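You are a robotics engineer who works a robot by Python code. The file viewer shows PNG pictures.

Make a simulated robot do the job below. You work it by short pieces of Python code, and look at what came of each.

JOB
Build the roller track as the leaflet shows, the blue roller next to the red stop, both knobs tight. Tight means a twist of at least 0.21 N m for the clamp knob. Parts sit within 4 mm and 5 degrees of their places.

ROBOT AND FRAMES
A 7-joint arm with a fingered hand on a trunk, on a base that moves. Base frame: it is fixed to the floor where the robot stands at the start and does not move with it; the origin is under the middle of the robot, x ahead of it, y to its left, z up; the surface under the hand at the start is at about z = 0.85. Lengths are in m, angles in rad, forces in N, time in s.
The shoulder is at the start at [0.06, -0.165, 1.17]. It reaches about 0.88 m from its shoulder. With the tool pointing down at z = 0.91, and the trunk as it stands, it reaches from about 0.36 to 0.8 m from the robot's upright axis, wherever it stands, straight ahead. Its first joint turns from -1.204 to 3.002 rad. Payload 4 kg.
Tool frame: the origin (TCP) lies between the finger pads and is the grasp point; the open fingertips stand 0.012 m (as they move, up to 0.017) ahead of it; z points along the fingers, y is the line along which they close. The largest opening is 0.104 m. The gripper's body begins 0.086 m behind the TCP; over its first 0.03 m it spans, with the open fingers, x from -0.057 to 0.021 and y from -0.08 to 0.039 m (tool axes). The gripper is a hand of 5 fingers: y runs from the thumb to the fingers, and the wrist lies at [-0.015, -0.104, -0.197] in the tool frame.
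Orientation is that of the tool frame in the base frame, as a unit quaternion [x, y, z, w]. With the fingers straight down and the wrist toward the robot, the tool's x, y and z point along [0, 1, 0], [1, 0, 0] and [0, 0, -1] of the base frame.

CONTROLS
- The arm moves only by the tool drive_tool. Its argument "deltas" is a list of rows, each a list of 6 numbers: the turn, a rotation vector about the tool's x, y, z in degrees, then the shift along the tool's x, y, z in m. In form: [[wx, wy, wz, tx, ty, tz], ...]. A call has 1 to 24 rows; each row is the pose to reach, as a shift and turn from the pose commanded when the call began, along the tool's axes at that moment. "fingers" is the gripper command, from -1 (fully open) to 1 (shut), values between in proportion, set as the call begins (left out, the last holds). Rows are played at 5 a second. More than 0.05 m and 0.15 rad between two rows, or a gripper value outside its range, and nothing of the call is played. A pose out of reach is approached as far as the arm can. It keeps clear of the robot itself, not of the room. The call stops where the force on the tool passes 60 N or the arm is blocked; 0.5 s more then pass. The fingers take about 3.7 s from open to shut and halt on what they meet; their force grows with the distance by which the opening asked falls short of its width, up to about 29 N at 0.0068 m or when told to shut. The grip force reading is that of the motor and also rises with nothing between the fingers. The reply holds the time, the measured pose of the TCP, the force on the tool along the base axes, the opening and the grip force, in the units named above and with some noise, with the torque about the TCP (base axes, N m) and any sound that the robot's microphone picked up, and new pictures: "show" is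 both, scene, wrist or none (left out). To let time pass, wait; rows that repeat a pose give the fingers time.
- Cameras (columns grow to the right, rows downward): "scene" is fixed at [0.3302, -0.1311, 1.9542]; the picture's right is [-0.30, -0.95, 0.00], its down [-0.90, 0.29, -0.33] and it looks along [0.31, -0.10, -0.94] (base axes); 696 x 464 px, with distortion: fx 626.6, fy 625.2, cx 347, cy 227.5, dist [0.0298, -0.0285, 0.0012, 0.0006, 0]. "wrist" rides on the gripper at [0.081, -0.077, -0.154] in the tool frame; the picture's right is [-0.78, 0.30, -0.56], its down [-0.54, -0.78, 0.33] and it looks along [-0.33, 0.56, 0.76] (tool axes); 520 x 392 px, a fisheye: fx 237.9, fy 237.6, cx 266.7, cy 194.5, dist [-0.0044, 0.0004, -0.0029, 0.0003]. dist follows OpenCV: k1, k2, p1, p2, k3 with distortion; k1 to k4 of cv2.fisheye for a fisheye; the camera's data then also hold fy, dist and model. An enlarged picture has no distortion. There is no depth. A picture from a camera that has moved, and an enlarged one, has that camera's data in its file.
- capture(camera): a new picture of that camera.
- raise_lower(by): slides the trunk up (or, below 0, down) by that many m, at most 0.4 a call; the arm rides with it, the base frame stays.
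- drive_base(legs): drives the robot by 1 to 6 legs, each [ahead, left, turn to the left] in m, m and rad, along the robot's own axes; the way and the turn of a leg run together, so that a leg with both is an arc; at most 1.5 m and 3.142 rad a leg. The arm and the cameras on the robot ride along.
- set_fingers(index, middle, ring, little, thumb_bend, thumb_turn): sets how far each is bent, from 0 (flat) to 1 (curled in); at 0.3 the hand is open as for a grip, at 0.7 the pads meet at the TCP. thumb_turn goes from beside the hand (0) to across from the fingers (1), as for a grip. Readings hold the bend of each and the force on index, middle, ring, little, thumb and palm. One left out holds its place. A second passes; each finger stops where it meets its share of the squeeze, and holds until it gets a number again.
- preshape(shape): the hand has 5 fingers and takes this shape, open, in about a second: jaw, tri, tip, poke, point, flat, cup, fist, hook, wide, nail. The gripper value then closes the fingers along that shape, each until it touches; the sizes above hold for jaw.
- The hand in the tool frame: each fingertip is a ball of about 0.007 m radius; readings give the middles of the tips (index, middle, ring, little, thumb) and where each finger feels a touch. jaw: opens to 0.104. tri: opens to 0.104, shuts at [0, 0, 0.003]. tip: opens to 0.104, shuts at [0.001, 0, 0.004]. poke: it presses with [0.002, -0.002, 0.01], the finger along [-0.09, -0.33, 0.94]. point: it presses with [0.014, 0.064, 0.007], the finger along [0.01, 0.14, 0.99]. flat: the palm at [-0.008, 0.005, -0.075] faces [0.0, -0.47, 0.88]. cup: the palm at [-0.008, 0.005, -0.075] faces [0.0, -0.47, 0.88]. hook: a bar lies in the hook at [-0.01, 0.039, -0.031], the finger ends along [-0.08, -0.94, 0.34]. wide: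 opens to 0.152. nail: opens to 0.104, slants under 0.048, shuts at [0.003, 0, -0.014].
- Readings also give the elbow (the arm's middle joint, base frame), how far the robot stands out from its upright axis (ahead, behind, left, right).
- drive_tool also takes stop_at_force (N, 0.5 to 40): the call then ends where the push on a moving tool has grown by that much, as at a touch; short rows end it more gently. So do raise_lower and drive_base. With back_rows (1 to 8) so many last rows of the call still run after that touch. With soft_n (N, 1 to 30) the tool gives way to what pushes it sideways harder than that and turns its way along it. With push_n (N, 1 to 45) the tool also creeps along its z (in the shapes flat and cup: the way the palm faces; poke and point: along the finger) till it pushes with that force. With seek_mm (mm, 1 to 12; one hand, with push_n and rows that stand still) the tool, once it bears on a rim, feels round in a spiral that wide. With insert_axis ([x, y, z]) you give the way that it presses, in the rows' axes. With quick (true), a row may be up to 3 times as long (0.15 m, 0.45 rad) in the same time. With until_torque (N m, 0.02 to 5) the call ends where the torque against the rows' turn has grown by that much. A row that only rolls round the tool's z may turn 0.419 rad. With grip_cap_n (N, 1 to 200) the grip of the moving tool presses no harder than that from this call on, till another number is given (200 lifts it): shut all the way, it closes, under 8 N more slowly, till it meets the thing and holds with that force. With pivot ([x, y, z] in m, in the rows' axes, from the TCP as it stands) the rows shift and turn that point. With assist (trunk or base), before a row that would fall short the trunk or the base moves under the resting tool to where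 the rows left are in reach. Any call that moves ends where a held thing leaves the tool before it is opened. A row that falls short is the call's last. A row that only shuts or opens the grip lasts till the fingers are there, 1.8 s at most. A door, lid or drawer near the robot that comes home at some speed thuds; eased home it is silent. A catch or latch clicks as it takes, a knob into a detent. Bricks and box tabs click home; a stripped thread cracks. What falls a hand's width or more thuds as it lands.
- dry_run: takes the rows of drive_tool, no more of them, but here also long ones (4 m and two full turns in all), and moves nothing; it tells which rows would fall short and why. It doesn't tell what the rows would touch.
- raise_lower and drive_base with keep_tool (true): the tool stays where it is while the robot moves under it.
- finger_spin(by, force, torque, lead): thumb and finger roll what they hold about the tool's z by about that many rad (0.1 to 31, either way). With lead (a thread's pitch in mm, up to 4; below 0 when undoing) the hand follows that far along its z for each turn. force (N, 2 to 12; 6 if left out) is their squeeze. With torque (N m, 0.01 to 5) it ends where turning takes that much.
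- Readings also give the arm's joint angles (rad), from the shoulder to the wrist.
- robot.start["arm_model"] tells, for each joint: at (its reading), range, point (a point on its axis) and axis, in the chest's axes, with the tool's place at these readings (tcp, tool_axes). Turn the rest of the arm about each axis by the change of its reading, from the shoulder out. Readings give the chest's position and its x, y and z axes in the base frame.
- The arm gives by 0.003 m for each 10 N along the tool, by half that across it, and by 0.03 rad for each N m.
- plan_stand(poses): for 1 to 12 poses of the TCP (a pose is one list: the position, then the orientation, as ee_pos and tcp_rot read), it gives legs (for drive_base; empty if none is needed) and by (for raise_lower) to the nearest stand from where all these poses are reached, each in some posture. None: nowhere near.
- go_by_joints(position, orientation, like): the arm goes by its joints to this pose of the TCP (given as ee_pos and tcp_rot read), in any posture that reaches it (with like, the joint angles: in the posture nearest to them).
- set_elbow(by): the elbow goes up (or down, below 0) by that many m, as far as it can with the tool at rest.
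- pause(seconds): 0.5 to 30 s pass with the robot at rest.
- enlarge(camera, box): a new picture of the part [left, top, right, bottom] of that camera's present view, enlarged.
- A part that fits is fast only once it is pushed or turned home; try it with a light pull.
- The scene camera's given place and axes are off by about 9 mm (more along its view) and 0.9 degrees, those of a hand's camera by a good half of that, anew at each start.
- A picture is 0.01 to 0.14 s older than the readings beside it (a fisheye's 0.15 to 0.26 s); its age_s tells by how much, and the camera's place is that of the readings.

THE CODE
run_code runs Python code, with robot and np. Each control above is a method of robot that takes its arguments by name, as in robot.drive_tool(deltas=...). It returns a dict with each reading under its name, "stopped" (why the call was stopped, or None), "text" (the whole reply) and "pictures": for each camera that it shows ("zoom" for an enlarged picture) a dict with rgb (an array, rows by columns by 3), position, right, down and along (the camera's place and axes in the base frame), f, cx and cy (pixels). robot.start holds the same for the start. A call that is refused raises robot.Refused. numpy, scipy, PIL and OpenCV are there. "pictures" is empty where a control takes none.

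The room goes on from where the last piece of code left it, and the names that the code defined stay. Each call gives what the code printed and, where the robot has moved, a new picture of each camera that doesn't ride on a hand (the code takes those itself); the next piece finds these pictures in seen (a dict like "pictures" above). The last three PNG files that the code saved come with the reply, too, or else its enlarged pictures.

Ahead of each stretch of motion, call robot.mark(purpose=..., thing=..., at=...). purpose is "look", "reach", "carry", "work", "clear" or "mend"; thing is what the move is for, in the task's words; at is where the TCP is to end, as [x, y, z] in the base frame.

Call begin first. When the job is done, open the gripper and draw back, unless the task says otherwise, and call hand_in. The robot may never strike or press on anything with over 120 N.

Request:
begin()

```text
The code runs in /workdir/runs/start0.
time: 0.0
ee_pos: [0.4245, -0.3036, 1.1582]
tcp_rot: [0.708, 0.706, 0.0, -0.001]
force: [-0.2, -0.7, -0.4]
moment: [0.0, 0.03, -0.04]
finger_gap: 0.1038
gripper_force: 0.1
shape: jaw
bend: [0.3, 0.3, 0.3, 0.3, 0.3, 0.97]
finger forces: [0.0, 0.0, 0.0, 0.0, 0.0, 0.1]
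fingertips: [[0.0062, 0.0577, 0.0037], [-0.0114, 0.0587, 0.0042], [-0.0276, 0.0593, 0.0006], [-0.0425, 0.0566, -0.0191], [-0.0007, -0.0592, 0.0023]]
joint angles: [0.227, 1.939, 0.206, 2.14, 1.738, -1.197, 0.651]
elbow: [0.0504, -0.4814, 1.2946]
trunk travel left (down, up): [-0.665, 0.245]
robot x, y, heading: [-0.0009, 0.001, -0.0]
stands out: [0.5, 0.24, 0.24, 0.564]
chest position: [0.0013, -0.0046, 1.17]
chest axes: [[1.0, 0.0, -0.0011], [0.0, 1.0, 0.0036], [0.0011, -0.0036, 1.0]]
at 0 s; pictures: scene
```

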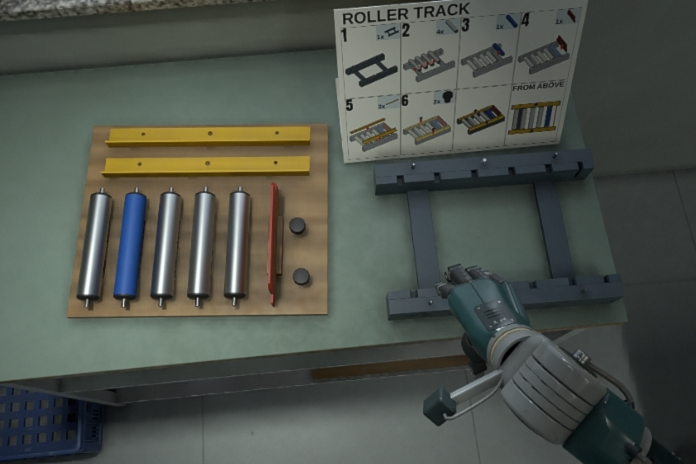

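```python
from PIL import Image
import cv2, json
def save(p,name,scale=1):
    im=Image.fromarray(p['rgb'] if isinstance(p,dict) else p)
    if scale!=1: im=im.resize((int(im.width*scale),int(im.height*scale)),Image.LANCZOS)
    im.save(name)
print({k:(v if k!='pictures' else {c:{kk:vv for kk,vv in d.items() if kk!='rgb'} for c,d in v.items()}) for k,v in robot.start.items()})
r=robot.enlarge(camera='scene',box=[330,0,590,170]); z=r['pictures']['zoom']; print(z['rgb'].shape,{k:v for k,v in z.items() if k!='rgb'}); save(z,'a.png')
r=robot.enlarge(camera='scene',box=[335,15,465,100]); z=r['pictures']['zoom']; save(z,'b.png')
r=robot.enlarge(camera='scene',box=[455,5,585,90]); z=r['pictures']['zoom']; save(z,'c.png')
```

```text
{'stopped': None, 'text': 'time: 0.0\nee_pos: [0.4245, -0.3036, 1.1582]\ntcp_rot: [0.708, 0.706, 0.0, -0.001]\nforce: [-0.2, -0.7, -0.4]\nmoment: [0.0, 0.03, -0.04]\nfinger_gap: 0.1038\ngripper_force: 0.1\nshape: jaw\nbend: [0.3, 0.3, 0.3, 0.3, 0.3, 0.97]\nfinger forces: [0.0, 0.0, 0.0, 0.0, 0.0, 0.1]\nfingertips: [[0.0062, 0.0577, 0.0037], [-0.0114, 0.0587, 0.0042], [-0.0276, 0.0593, 0.0006], [-0.0425, 0.0566, -0.0191], [-0.0007, -0.0592, 0.0023]]\njoint angles: [0.227, 1.939, 0.206, 2.14, 1.738, -1.197, 0.651]\nelbow: [0.0504, -0.4814, 1.2946]\ntrunk travel left (down, up): [-0.665, 0.245]\nrobot x, y, heading: [-0.0009, 0.001, -0.0]\nstands out: [0.5, 0.24, 0.24, 0.564]\nchest position: [0.0013, -0.0046, 1.17]\nchest axes: [[1.0, 0.0, -0.0011], [0.0, 1.0, 0.0036], [0.0011, -0.0036, 1.0]]', 'time': 0.0, 'ee_pos': [0.4245, -0.3036, 1.1582], 'tcp_rot': [0.708, 0.706, 0.0, -0.001], 'force': [-0.2, -0.7, -0.4], 'moment': [0.0, 0.03, -0.04], 'finger_gap': 0.1038, 'gripper_force': 0.1, 'shape': 'jaw', 'bend': [0.3, 0.3, 0.3, 0.3, 0.3, 0.97], 'finger forces':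 [0.0, 0.0, 0.0, 0.0, 0.0, 0.1], 'fingertips': [[0.0062, 0.0577, 0.0037], [-0.0114, 0.0587, 0.0042], [-0.0276, 0.0593, 0.0006], [-0.0425, 0.0566, -0.0191], [-0.0007, -0.0592, 0.0023]], 'joint angles': [0.227, 1.939, 0.206, 2.14, 1.738, -1.197, 0.651], 'elbow': [0.0504, -0.4814, 1.2946], 'trunk travel left (down, up)': [-0.665, 0.245], 'robot x, y, heading': [-0.0009, 0.001, -0.0], 'stands out': [0.5, 0.24, 0.24, 0.564], 'chest position': [0.0013, -0.0046, 1.17], 'chest axes': [[1.0, 0.0, -0.0011], [0.0, 1.0, 0.0036], [0.0011, -0.0036, 1.0]], 'pictures': {'scene': {'position': array([ 0.3302, -0.1311,  1.9542]), 'right': array([-0.304 , -0.9527,  0.    ]), 'down': array([-0.8998,  0.2871, -0.3285]), 'along': array([ 0.313 , -0.0999, -0.9445]), 'f': 626.6, 'cx': 347.0, 'cy': 227.5, 'fy': 625.2, 'dist': array([ 0.0298, -0.0285,  0.0012,  0.0006,  0.    ]), 'model': 'radial', 'age_s': 0.029}, 'wrist': {'position': array([ 0.3459, -0.2217,  1.3116]), 'right': array([ 0.2974, -0.7767,  0.5552]), 'down': array([-0.7766, -0.5351, -0.3324]), 'along': array([ 0.5553, -0.3323, -0.7623]), 'f': 237.9, 'cx': 266.7, 'cy': 194.5, 'fy': 237.6, 'dist': array([-0.0044,  0.0004, -0.0029,  0.0003]), 'model': 'fisheye', 'age_s': 0.184}}, 'arm_model': {'at': [0.22637, 1.93906, 0.20682, 2.13942, 1.73835, -1.19799, 0.65083], 'range': [[-1.15192, 2.96706], [-0.40143, 2.56563], [-2.56563, 2.56563], [0.03491, 2.51327], [-2.86234, 2.86234], [-2.00713, 2.00713], [-3.00197, 3.00197]], 'point': [[0.0588, -0.0908, 0.0003], [0.0588, -0.1608, 0.0005], [0.0505, -0.2558, 0.0367], [0.0494, -0.4761, 0.1291], [0.1408, -0.4331, 0.155], [0.3173, -0.3101, 0.1881], [0.3504, -0.3103, 0.1442]], 'axis': [[0.0, -1.0, 0.0036], [-0.9743, -0.0008, -0.2254], [-0.0812, -0.9317, 0.3541], [-0.4058, 0.3554, 0.842], [0.8108, 0.5652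, 0.1522], [0.4836, -0.7933, 0.3699], [0.6025, -0.0048, -0.7981]], 'slides': [False, False, False, False, False, False, False], 'tcp': [0.4219, -0.2963, -0.0091], 'tool_axes': [[0.0, 1.0, -0.0061], [1.0, 0.0, 0.0008], [0.0008, -0.0061, -1.0]]}}
(460, 696, 3) {'position': array([ 0.3302, -0.1311,  1.9542]), 'right': array([-0.304 , -0.9527,  0.    ]), 'down': array([-0.8998,  0.2871, -0.3285]), 'along': array([ 0.313 , -0.0999, -0.9445]), 'f': 1684.8, 'cx': 45.6, 'cy': 613.0, 'age_s': 0.029}
at 0 s; pictures: a.png, b.png, c.png
```

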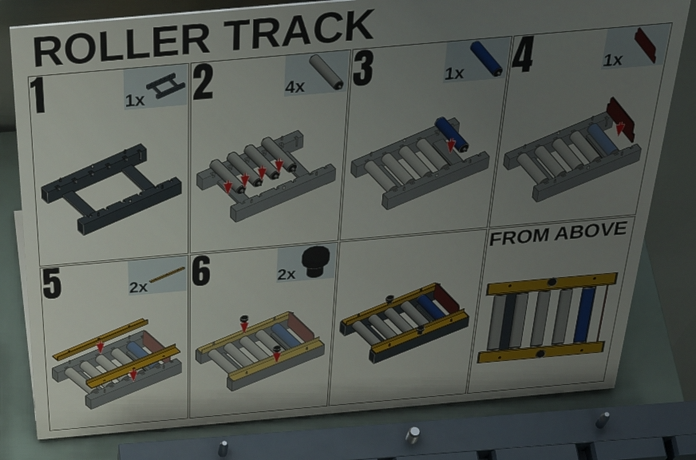

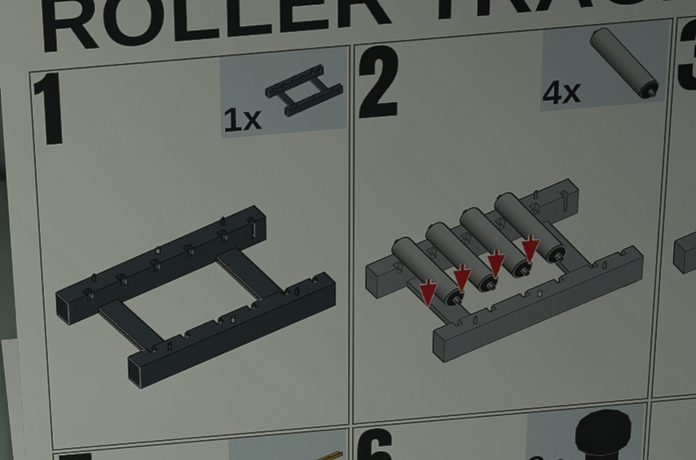

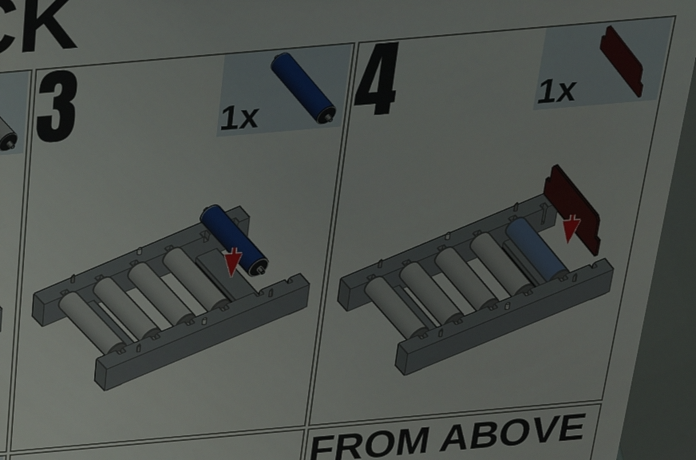

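```python
def gam(a,g=0.6):
    a=a['rgb'] if isinstance(a,dict) else a
    return (255*(a/255.)**g).astype(np.uint8)
def zoom(box,name=None,cam='scene',g=0.7,scale=1.5):
    z=robot.enlarge(camera=cam,box=box)['pictures']['zoom']
    if name: save(gam(z,g),name,scale)
    return z
zoom([340,90,455,165],'a.png');zoom([450,80,570,160],'b.png');zoom([510,20,582,85],'c.png')
```

```text
at 0 s; pictures: a.png, b.png, c.png
```

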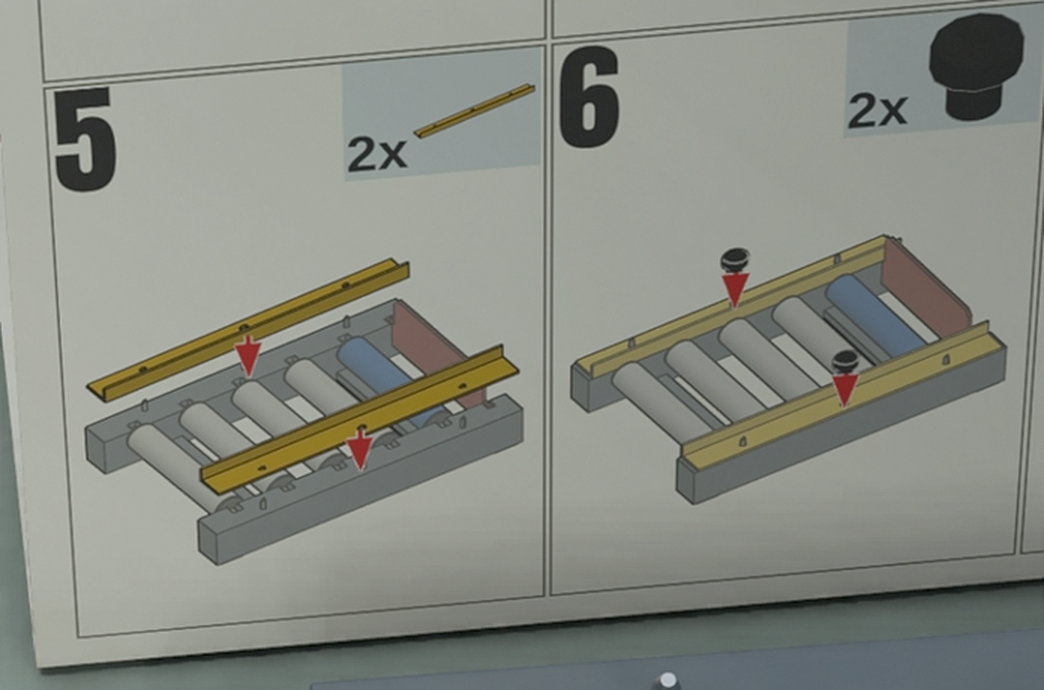

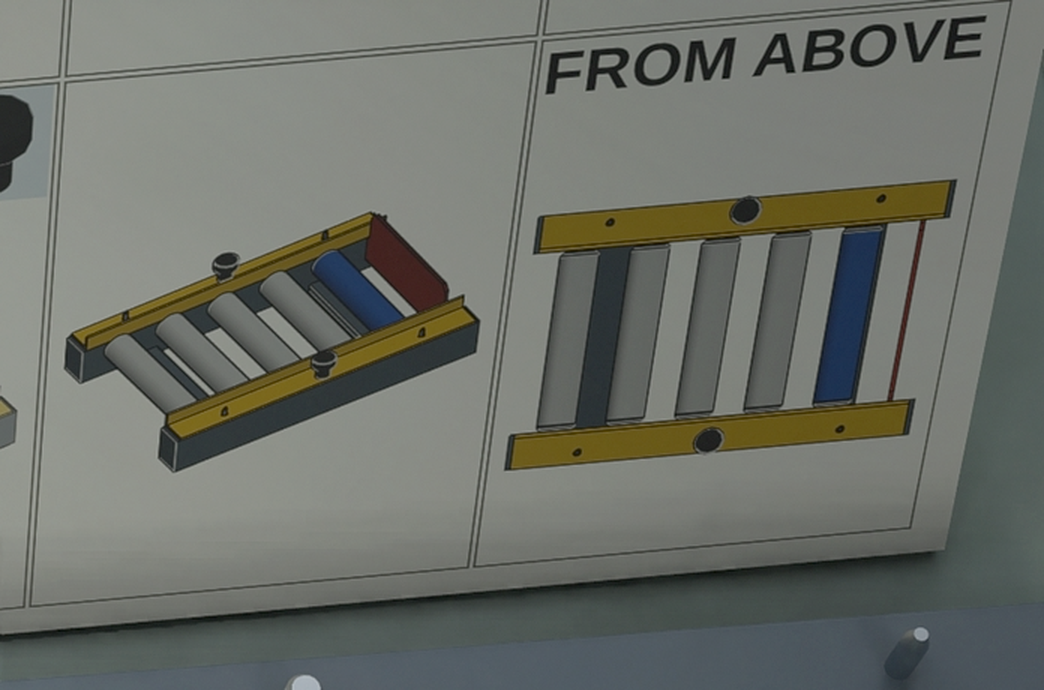

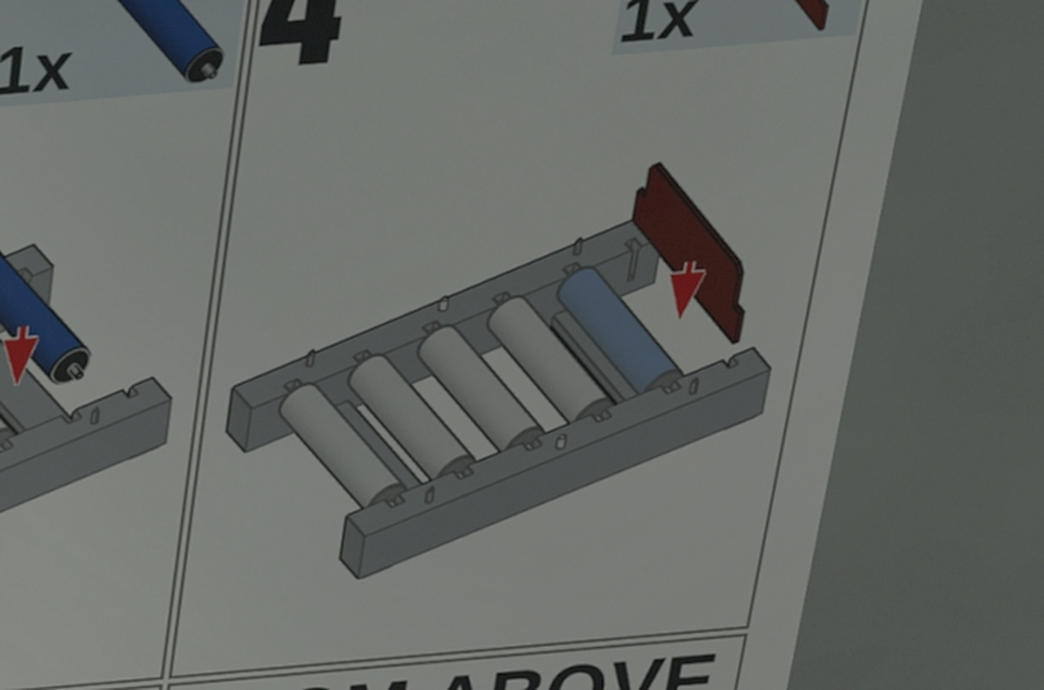

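```python
zoom([360,135,640,330],'a.png');zoom([60,115,340,325],'b.png');zoom([230,175,340,315],'c.png')
```

```text
at 0 s; pictures: a.png, b.png, c.png
```

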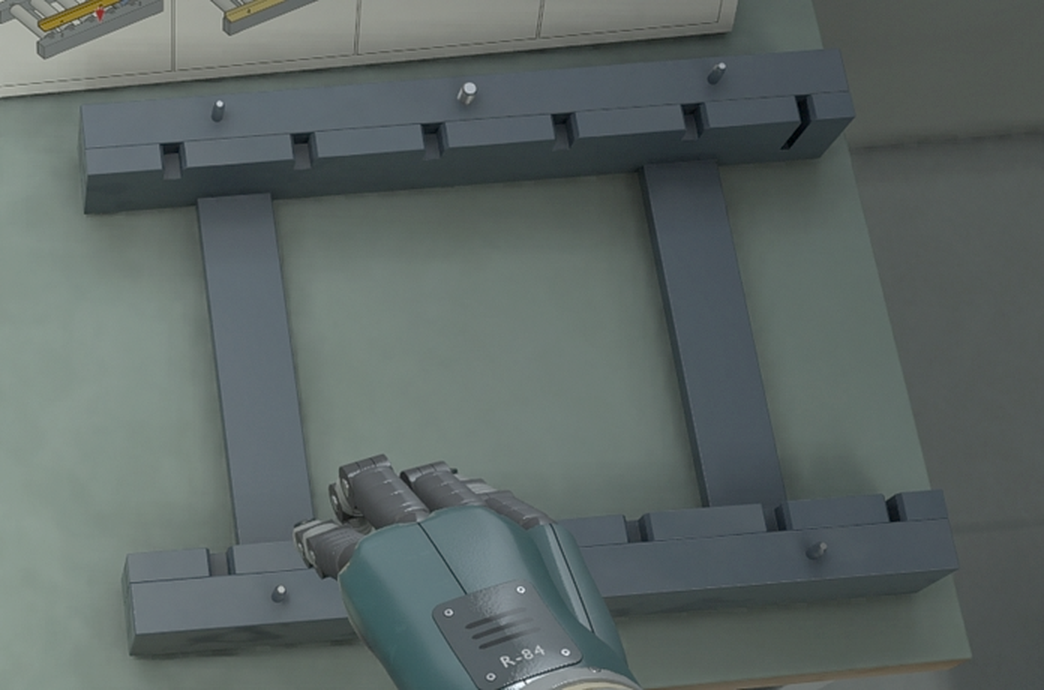

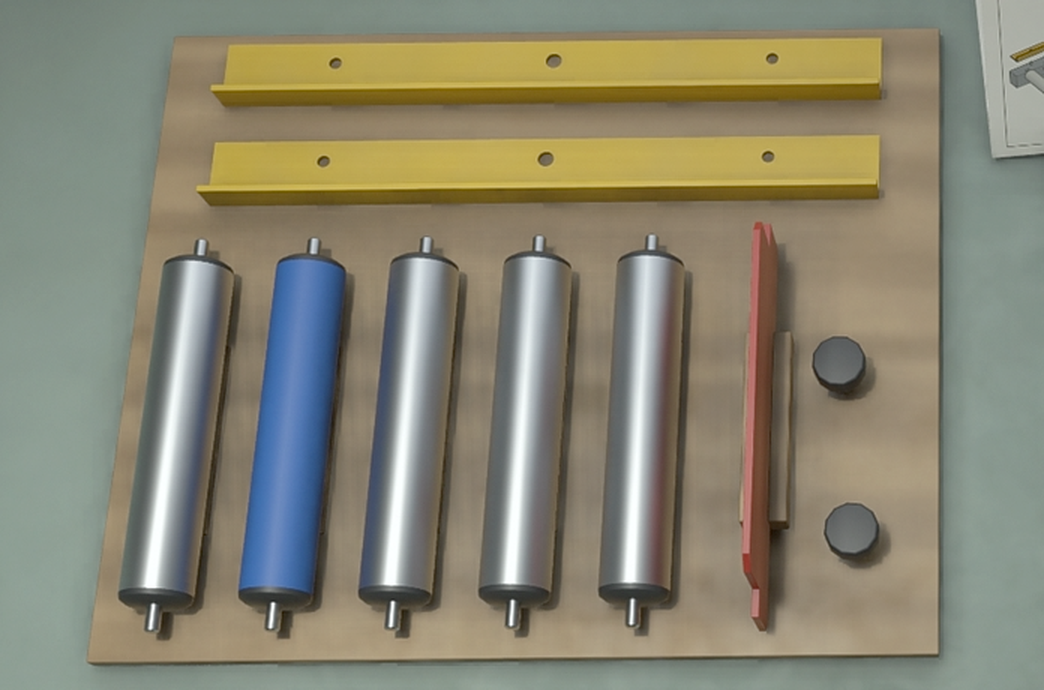

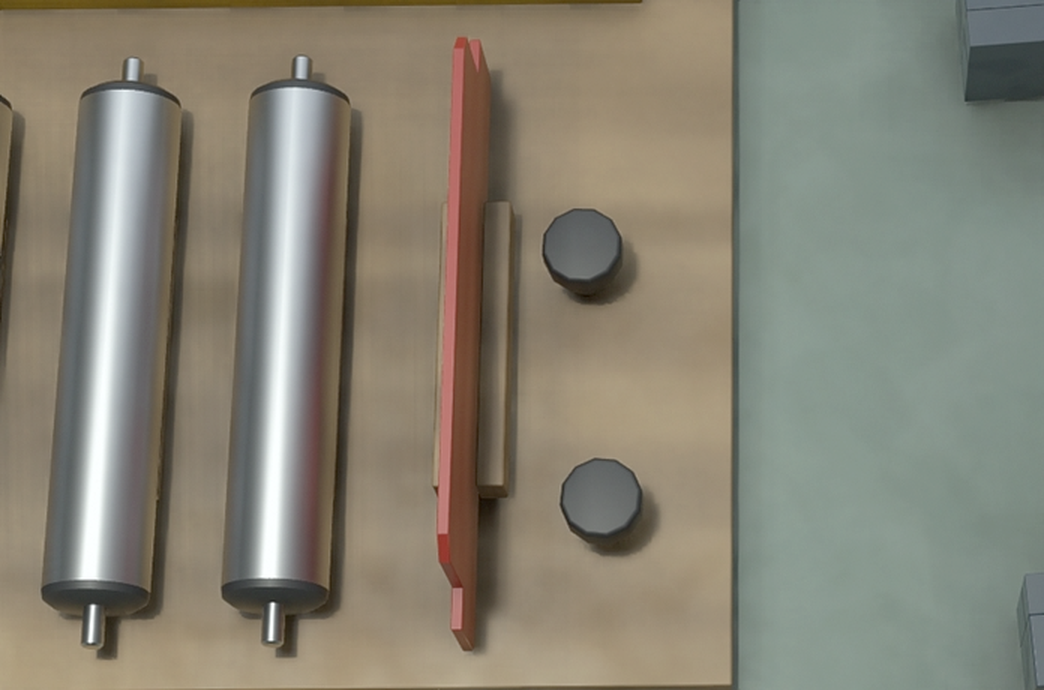

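```python
r=robot.capture(camera='wrist'); w0=r['pictures']['wrist']; save(gam(w0,0.8),'a.png',2)
print({k:v for k,v in w0.items() if k!='rgb'})
s0=robot.capture(camera='scene')['pictures']['scene']; save(gam(s0,0.8),'b.png',2)
print(r.keys())
```

```text
{'position': array([ 0.3459, -0.2217,  1.3116]), 'right': array([ 0.2974, -0.7767,  0.5552]), 'down': array([-0.7766, -0.5351, -0.3324]), 'along': array([ 0.5553, -0.3323, -0.7623]), 'f': 237.9, 'cx': 266.7, 'cy': 194.5, 'fy': 237.6, 'dist': array([-0.0044,  0.0004, -0.0029,  0.0003]), 'model': 'fisheye', 'age_s': 0.184}
dict_keys(['stopped', 'text', 'taken', 'pictures'])
at 0 s; pictures: a.png, b.png
```

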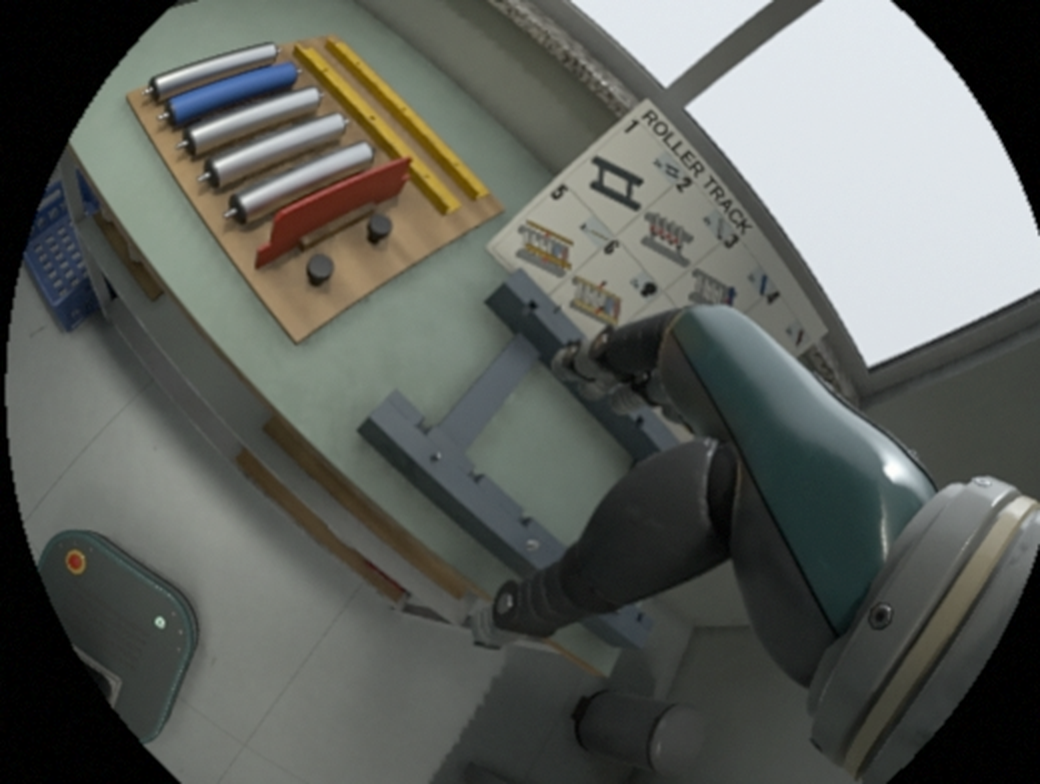

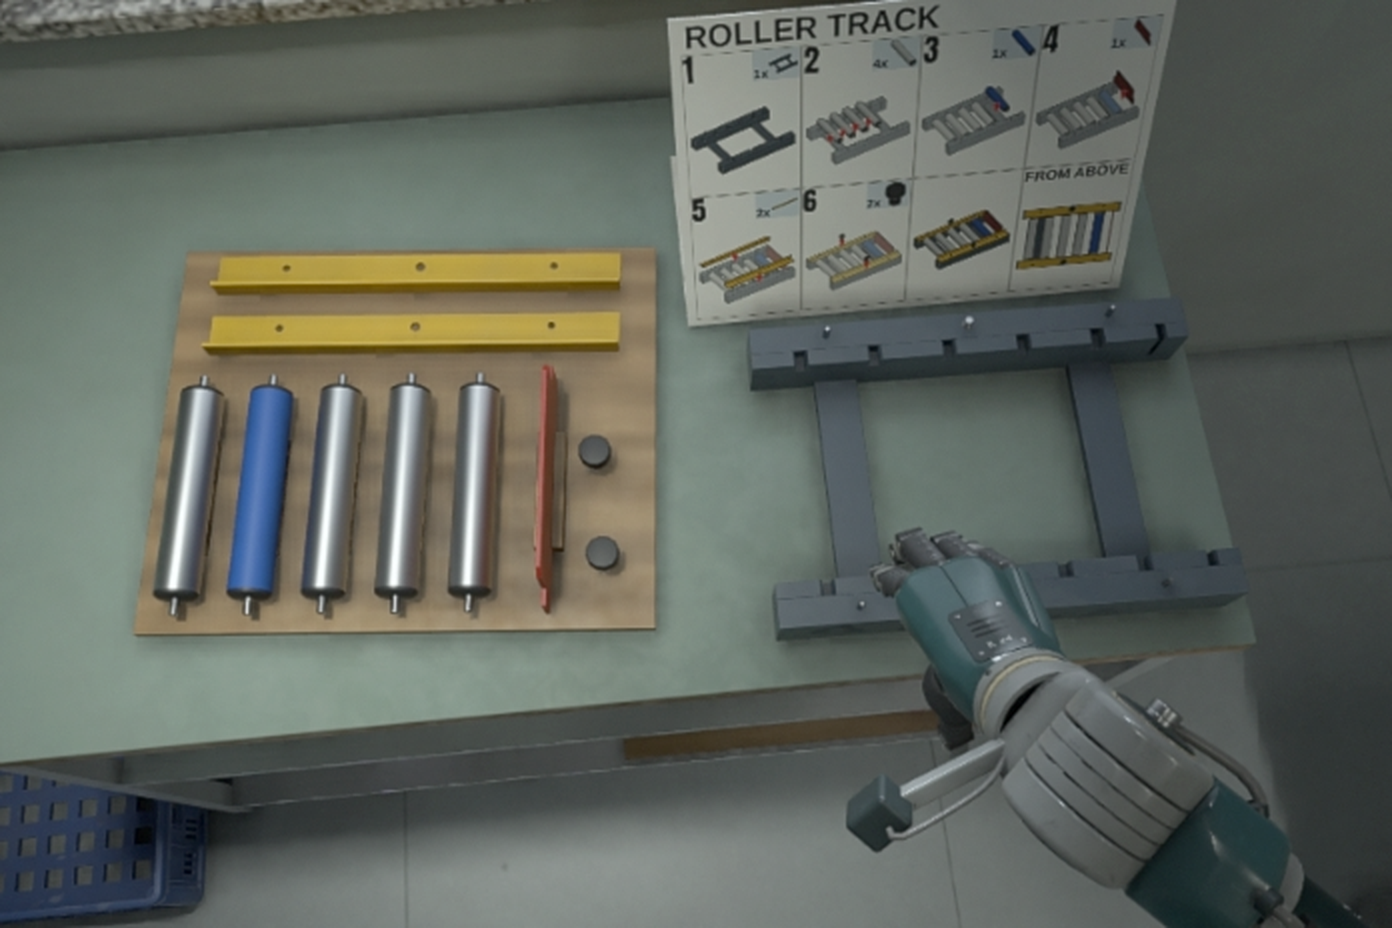

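```python
from scipy.spatial.transform import Rotation as Rot
from scipy.optimize import least_squares
from PIL import ImageDraw
np.set_printoptions(precision=4,suppress=True,linewidth=160)
def camR(p): return np.array([p['right'],p['down'],p['along']],float).T
def ray_c(p,u,v):
    f=p['f'];fy=p.get('fy',f);m=p.get('model')
    K=np.array([[f,0,p['cx']],[0,fy,p['cy']],[0,0,1.]])
    pt=np.array([[[u,v]]],float)
    if m=='radial': x,y=cv2.undistortPoints(pt,K,np.array(p['dist']))[0,0]; d=np.array([x,y,1])
    elif m=='fisheye':
        x=(u-p['cx'])/f;y=(v-p['cy'])/fy;td=np.hypot(x,y);k=p['dist'];t=td
        for _ in range(20): t=td/(1+k[0]*t**2+k[1]*t**4+k[2]*t**6+k[3]*t**8)
        d=np.array([np.sin(t)*x/max(td,1e-9),np.sin(t)*y/max(td,1e-9),np.cos(t)])
    else: d=np.array([(u-p['cx'])/f,(v-p['cy'])/fy,1])
    return d/np.linalg.norm(d)
def ray(p,u,v):
    d=camR(p)@ray_c(p,u,v); return np.array(p['position'],float),d/np.linalg.norm(d)
def proj_c(p,c):
    c=np.atleast_2d(c);f=p['f'];fy=p.get('fy',f);m=p.get('model')
    if m=='fisheye':
        r=np.hypot(c[:,0],c[:,1]);t=np.arctan2(r,c[:,2]);k=p['dist'];td=t*(1+k[0]*t**2+k[1]*t**4+k[2]*t**6+k[3]*t**8)
        x=td*c[:,0]/np.maximum(r,1e-9);y=td*c[:,1]/np.maximum(r,1e-9)
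    else:
        x=c[:,0]/c[:,2];y=c[:,1]/c[:,2]
        if m=='radial':
            k1,k2,p1,p2,k3=p['dist'];r2=x*x+y*y;s=1+k1*r2+k2*r2**2+k3*r2**3
            x,y=x*s+2*p1*x*y+p2*(r2+2*x*x),y*s+p1*(r2+2*y*y)+2*p2*x*y
    return np.stack([f*x+p['cx'],fy*y+p['cy']],1)
def proj(p,P):
    return proj_c(p,(np.atleast_2d(P)-p['position'])@camR(p))
def onz(p,u,v,z):
    o,d=ray(p,u,v);return o+d*(z-o[2])/d[2]
def tri(*rays):
    A=np.zeros((3,3));b=np.zeros(3)
    for o,d in rays:
        M=np.eye(3)-np.outer(d,d);A+=M;b+=M@o
    P=np.linalg.solve(A,b)
    return P,[round(float(np.linalg.norm(np.cross(P-o,d))),4) for o,d in rays]
for nm,s,w in [('board NR',(654,628),(297,341)),('board FR',(655,248),(504,210)),('board NL',(136,632),(126,96)),('board FL',(188,252),(336,37)),
  ('knob1',(594,450),(379,224)),('knob2',(602,551),(320,266)),('pin NL',(862,603),(438,456)),('frame NL top out',(777,627),(358,429)),('frame NL top in',(774,583),(396,390)),('frame FL top out',(748,331),(519,268))]:
    P,e=tri(ray(s0,s[0]/2-.25,s[1]/2-.25),ray(w0,w[0]/2-.25,w[1]/2-.25)); print(nm,P,e, onz(s0,s[0]/2-.25,s[1]/2-.25,0.85))
zw1=zoom([55,10,265,180],'a.png','wrist',scale=2);print({k:v for k,v in zw1.items() if k!='rgb'},zw1['rgb'].shape)
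zw2=zoom([165,120,345,310],'b.png','wrist',scale=2)
```

```text
board NR [ 0.5423 -0.1613  0.893 ] [0.0018, 0.0018] [ 0.552  -0.1641  0.85  ]
board FR [ 0.9036 -0.2703  0.8718] [0.0037, 0.0037] [ 0.9156 -0.2769  0.85  ]
board NL [0.6791 0.2636 0.8779] [0.0007, 0.0007] [0.6888 0.2735 0.85  ]
board FL [1.036  0.1567 0.8728] [0.0001, 0.0001] [1.0508 0.1628 0.85  ]
knob1 [ 0.7071 -0.1552  0.9091] [0.0036, 0.0036] [ 0.7299 -0.1601  0.85  ]
knob2 [ 0.6155 -0.1367  0.9114] [0.0031, 0.0031] [ 0.634  -0.1399  0.85  ]
pin NL [ 0.5055 -0.3297  0.9246] [0.0038, 0.0038] [ 0.5172 -0.3481  0.85  ]
frame NL top out [ 0.5182 -0.2628  0.8497] [0.0059, 0.0059] [ 0.5196 -0.2686  0.85  ]
frame NL top in [ 0.5441 -0.2673  0.9173] [0.0027, 0.0027] [ 0.5583 -0.279   0.85  ]
frame FL top out [ 0.7741 -0.3206  0.9155] [0.0031, 0.0031] [ 0.802  -0.3359  0.85  ]
{'position': array([ 0.3459, -0.2217,  1.3116]), 'right': array([ 0.2974, -0.7767,  0.5552]), 'down': array([-0.7766, -0.5351, -0.3324]), 'along': array([ 0.5553, -0.3323, -0.7623]), 'f': 243.3, 'cx': 521.6, 'cy': 521.6, 'age_s': 0.184} (520, 520, 3)
at 0 s; pictures: a.png, b.png
```

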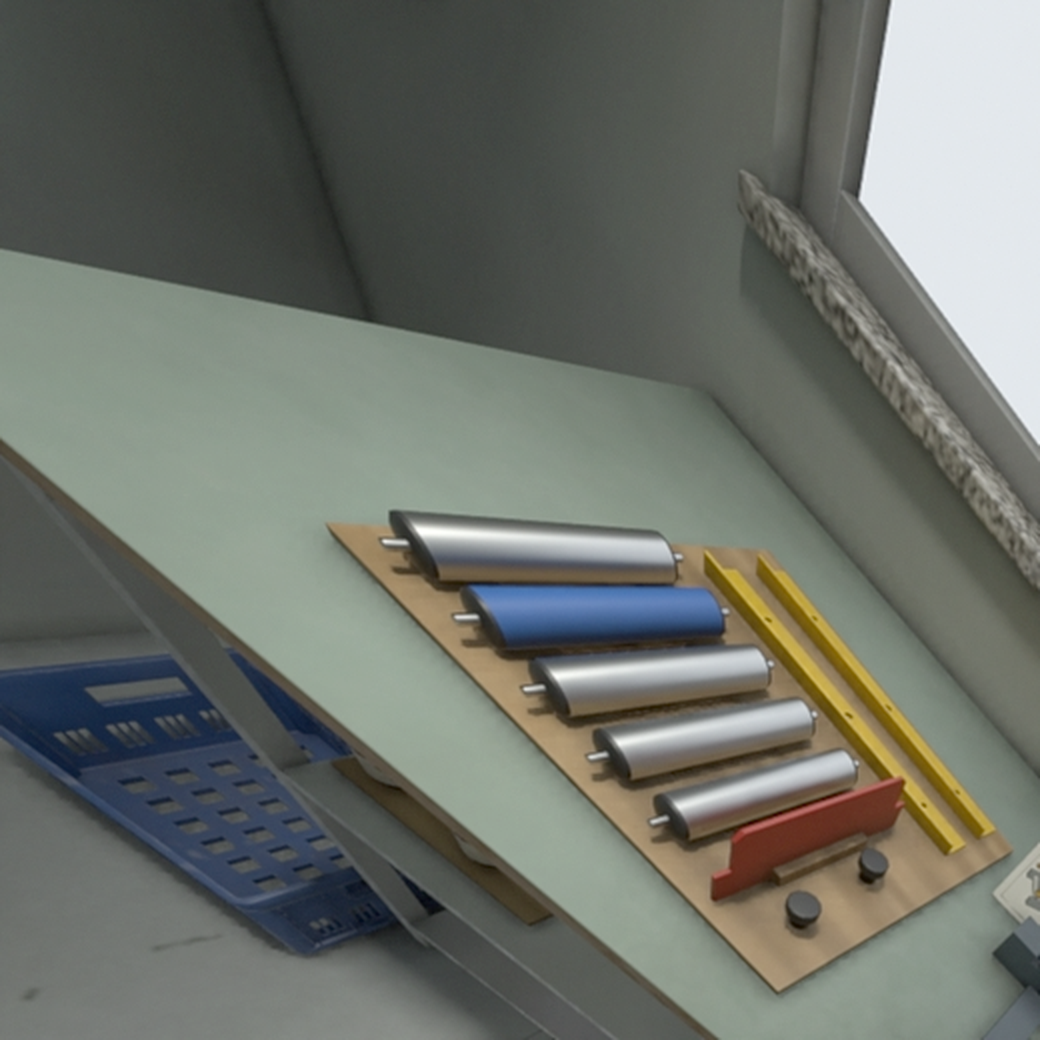

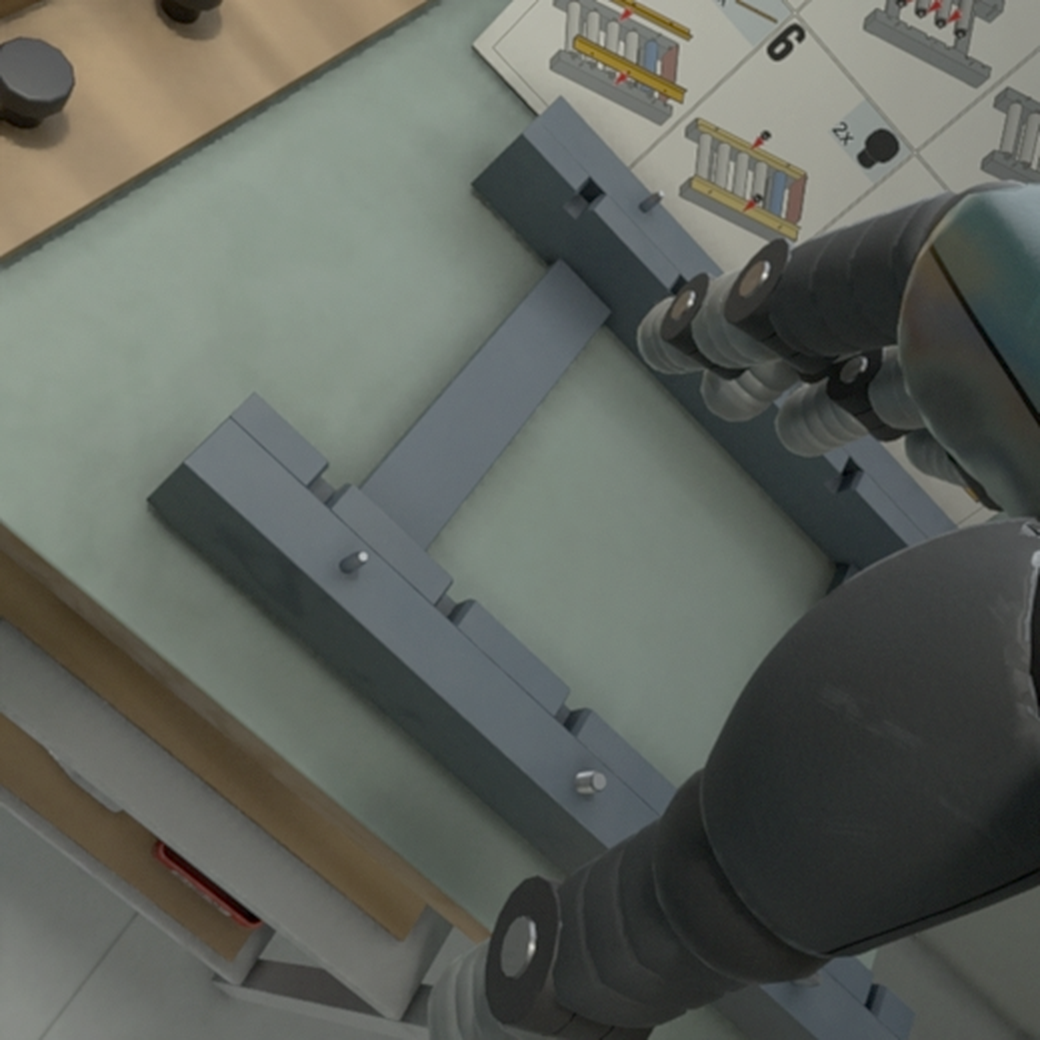

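```python
import time
def mosaic(cam,box,F,tile):
    # stitch enlarged pictures to one pinhole picture with focal length F
    l,t,r_,b=box; tw,th=tile
    nx=max(1,int(np.ceil((r_-l-tw)/(tw-6)))+1); ny=max(1,int(np.ceil((b-t-th)/(th-6)))+1)
    zs=[]
    for y in np.linspace(t,max(t,b-th),ny):
        for x in np.linspace(l,max(l,r_-tw),nx):
            zs.append(robot.enlarge(camera=cam,box=[int(x),int(y),int(x)+tw,int(y)+th])['pictures']['zoom'])
    x0=min(-z['cx']/z['f'] for z in zs);x1=max((z['rgb'].shape[1]-z['cx'])/z['f'] for z in zs)
    y0=min(-z['cy']/z['f'] for z in zs);y1=max((z['rgb'].shape[0]-z['cy'])/z['f'] for z in zs)
    W=int((x1-x0)*F);H=int((y1-y0)*F);cx=-x0*F;cy=-y0*F
    acc=np.zeros((H,W,3),np.float32);wt=np.zeros((H,W),np.float32)
    for z in zs:
        s=F/z['f'];M=np.array([[s,0,cx-s*z['cx']],[0,s,cy-s*z['cy']]])
        h,w=z['rgb'].shape[:2]
        ww=np.outer(np.minimum(np.minimum(np.arange(h),np.arange(h)[::-1]),15),np.minimum(np.minimum(np.arange(w),np.arange(w)[::-1]),15)).astype(np.float32)
        wm=cv2.warpAffine(ww,M,(W,H));acc+=cv2.warpAffine(z['rgb'].astype(np.float32),M,(W,H),flags=cv2.INTER_CUBIC,borderMode=cv2.BORDER_REPLICATE)*wm[...,None];wt+=wm
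    p={k:zs[0][k] for k in ('position','right','down','along')}
    p.update(rgb=np.clip(acc/np.maximum(wt,1e-6)[...,None],0,255).astype(np.uint8),f=F,cx=cx,cy=cy)
    return p
t=time.time()
S0=mosaic('scene',[55,110,640,440],3760.,(116,77)); print(S0['rgb'].shape,time.time()-t,S0['cx'],S0['cy'])
def crop(p,l,t,r_,b,s=1):
    q=dict(p);im=p['rgb']
    M=np.array([[s,0,-l*s],[0,s,-t*s]],float)
    q['rgb']=cv2.warpAffine(im,M,(int((r_-l)*s),int((b-t)*s)),flags=cv2.INTER_CUBIC if s>=1 else cv2.INTER_AREA)
    q['f']=p['f']*s;q['cx']=(p['cx']-l)*s;q['cy']=(p['cy']-t)*s
    if 'fy' in p:q['fy']=p['fy']*s
    return q
cA=crop(S0,1880,200,2580,560,2);cB=crop(S0,2560,200,3260,560,2);cC=crop(S0,2750,930,3450,1290,2)
save(gam(cA,.6),'a.png');save(gam(cB,.6),'b.png');save(gam(cC,.6),'c.png')
```

```text
(1978, 3502, 3) 50.166218280792236 1749.5555377164112 706.1004522223113
at 0 s; pictures: a.png, b.png, c.png
```

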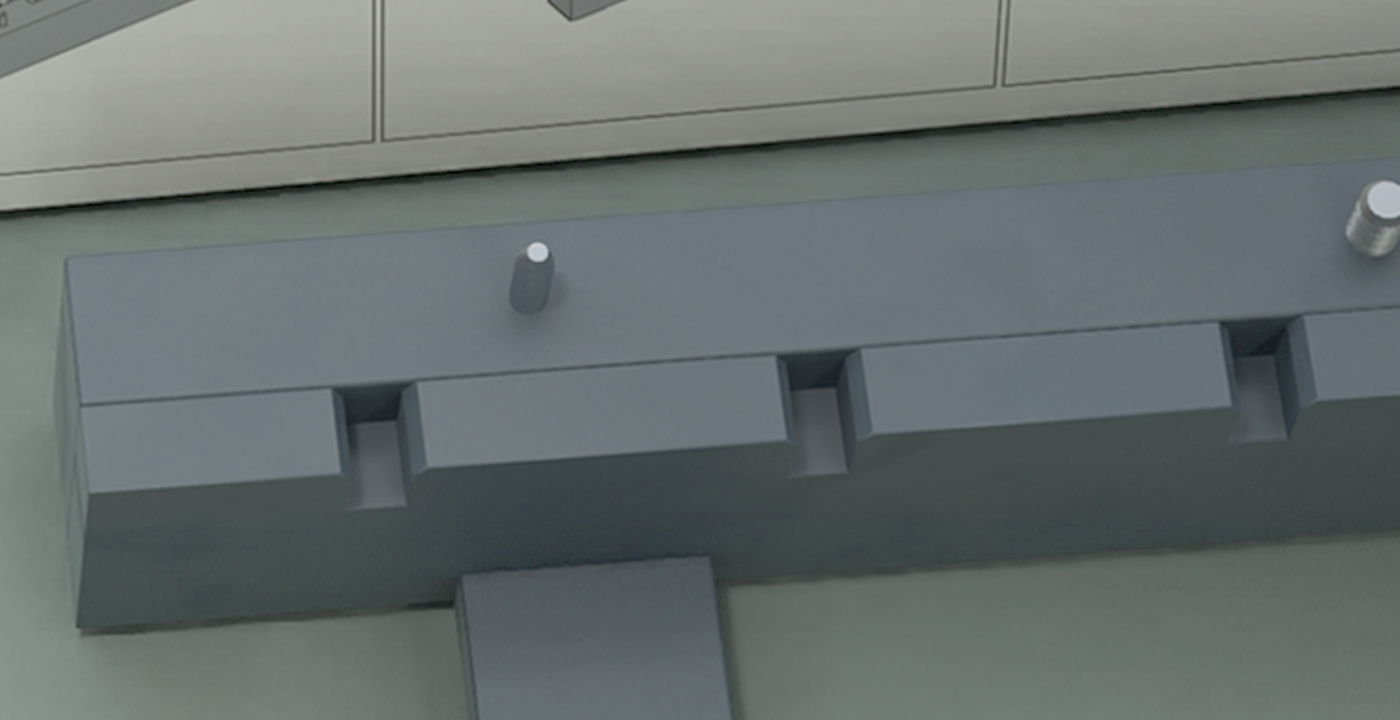

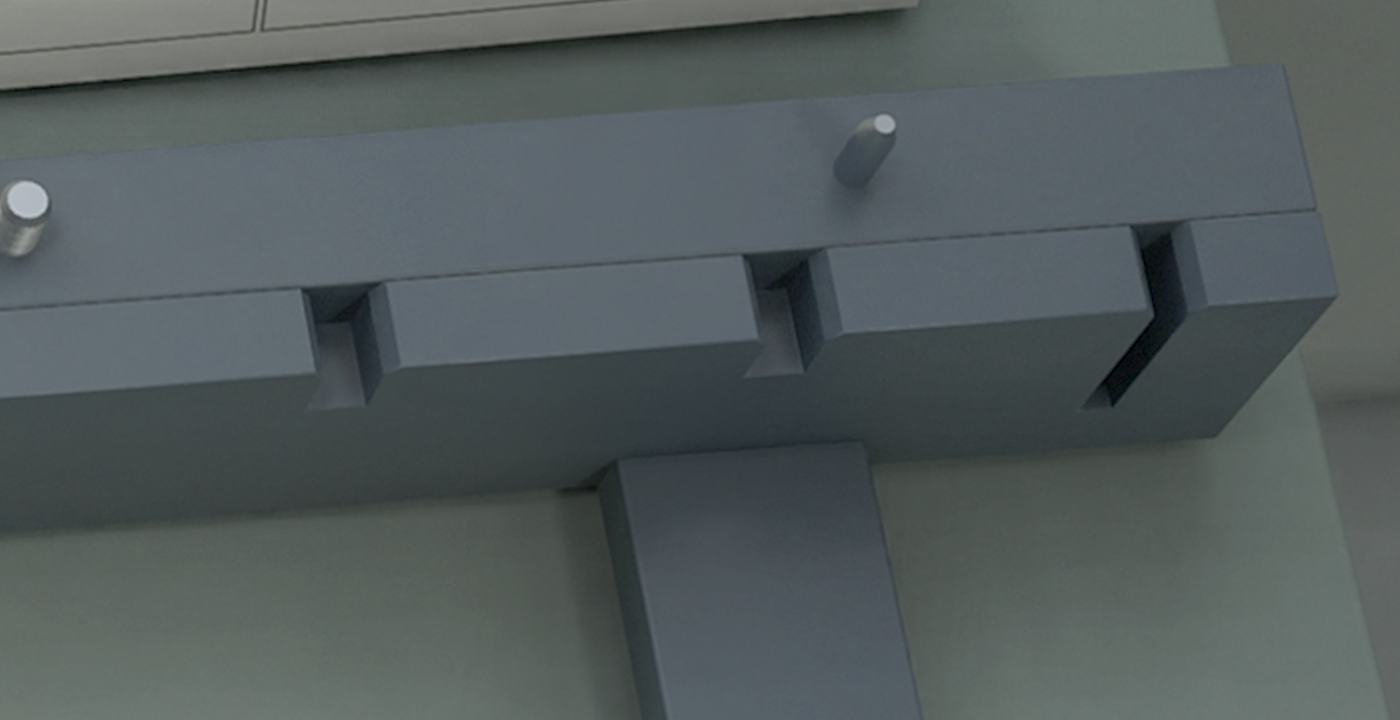

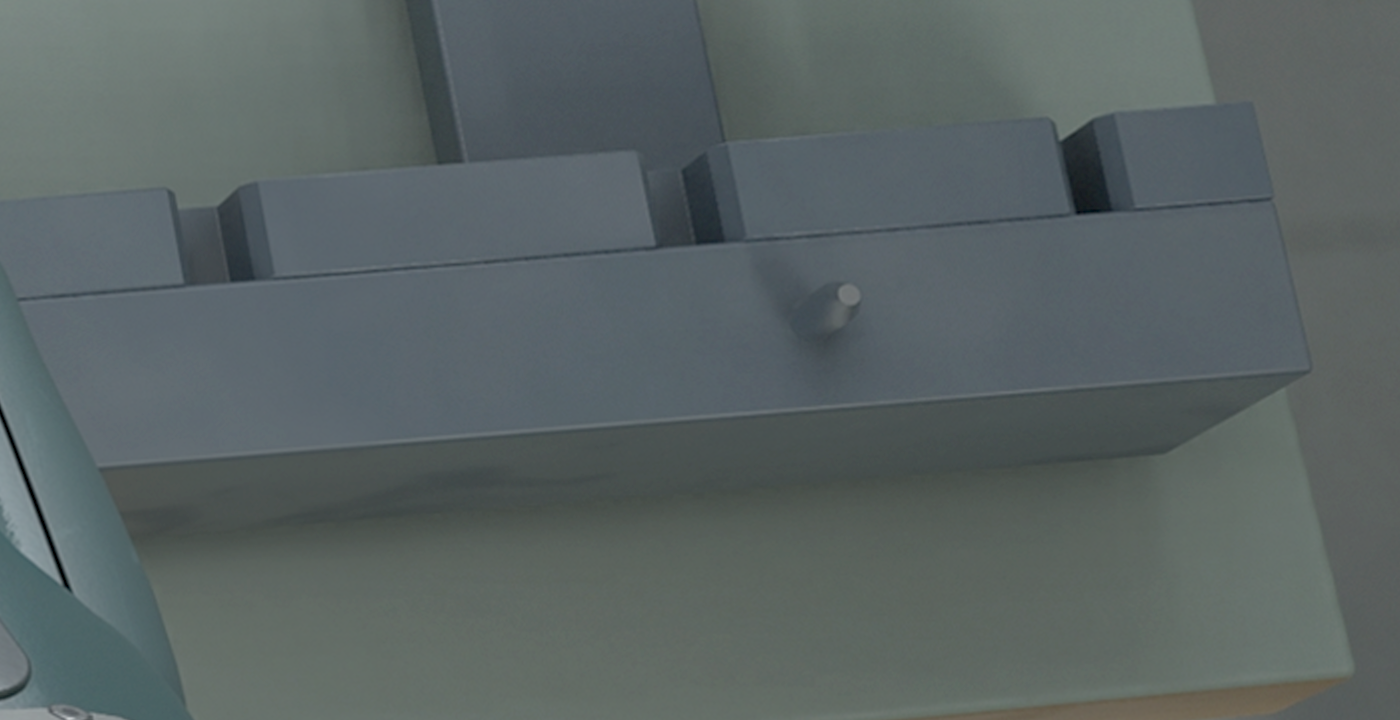

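```python
cD=crop(S0,1950,950,2650,1350,2);cE=crop(S0,50,900,950,1250,1.6);cF=crop(S0,900,560,1700,1240,1.5)
save(gam(cD,.6),'a.png');save(gam(cE,.7),'b.png');save(gam(cF,.7),'c.png')
```

```text
at 0 s; pictures: a.png, b.png, c.png
```

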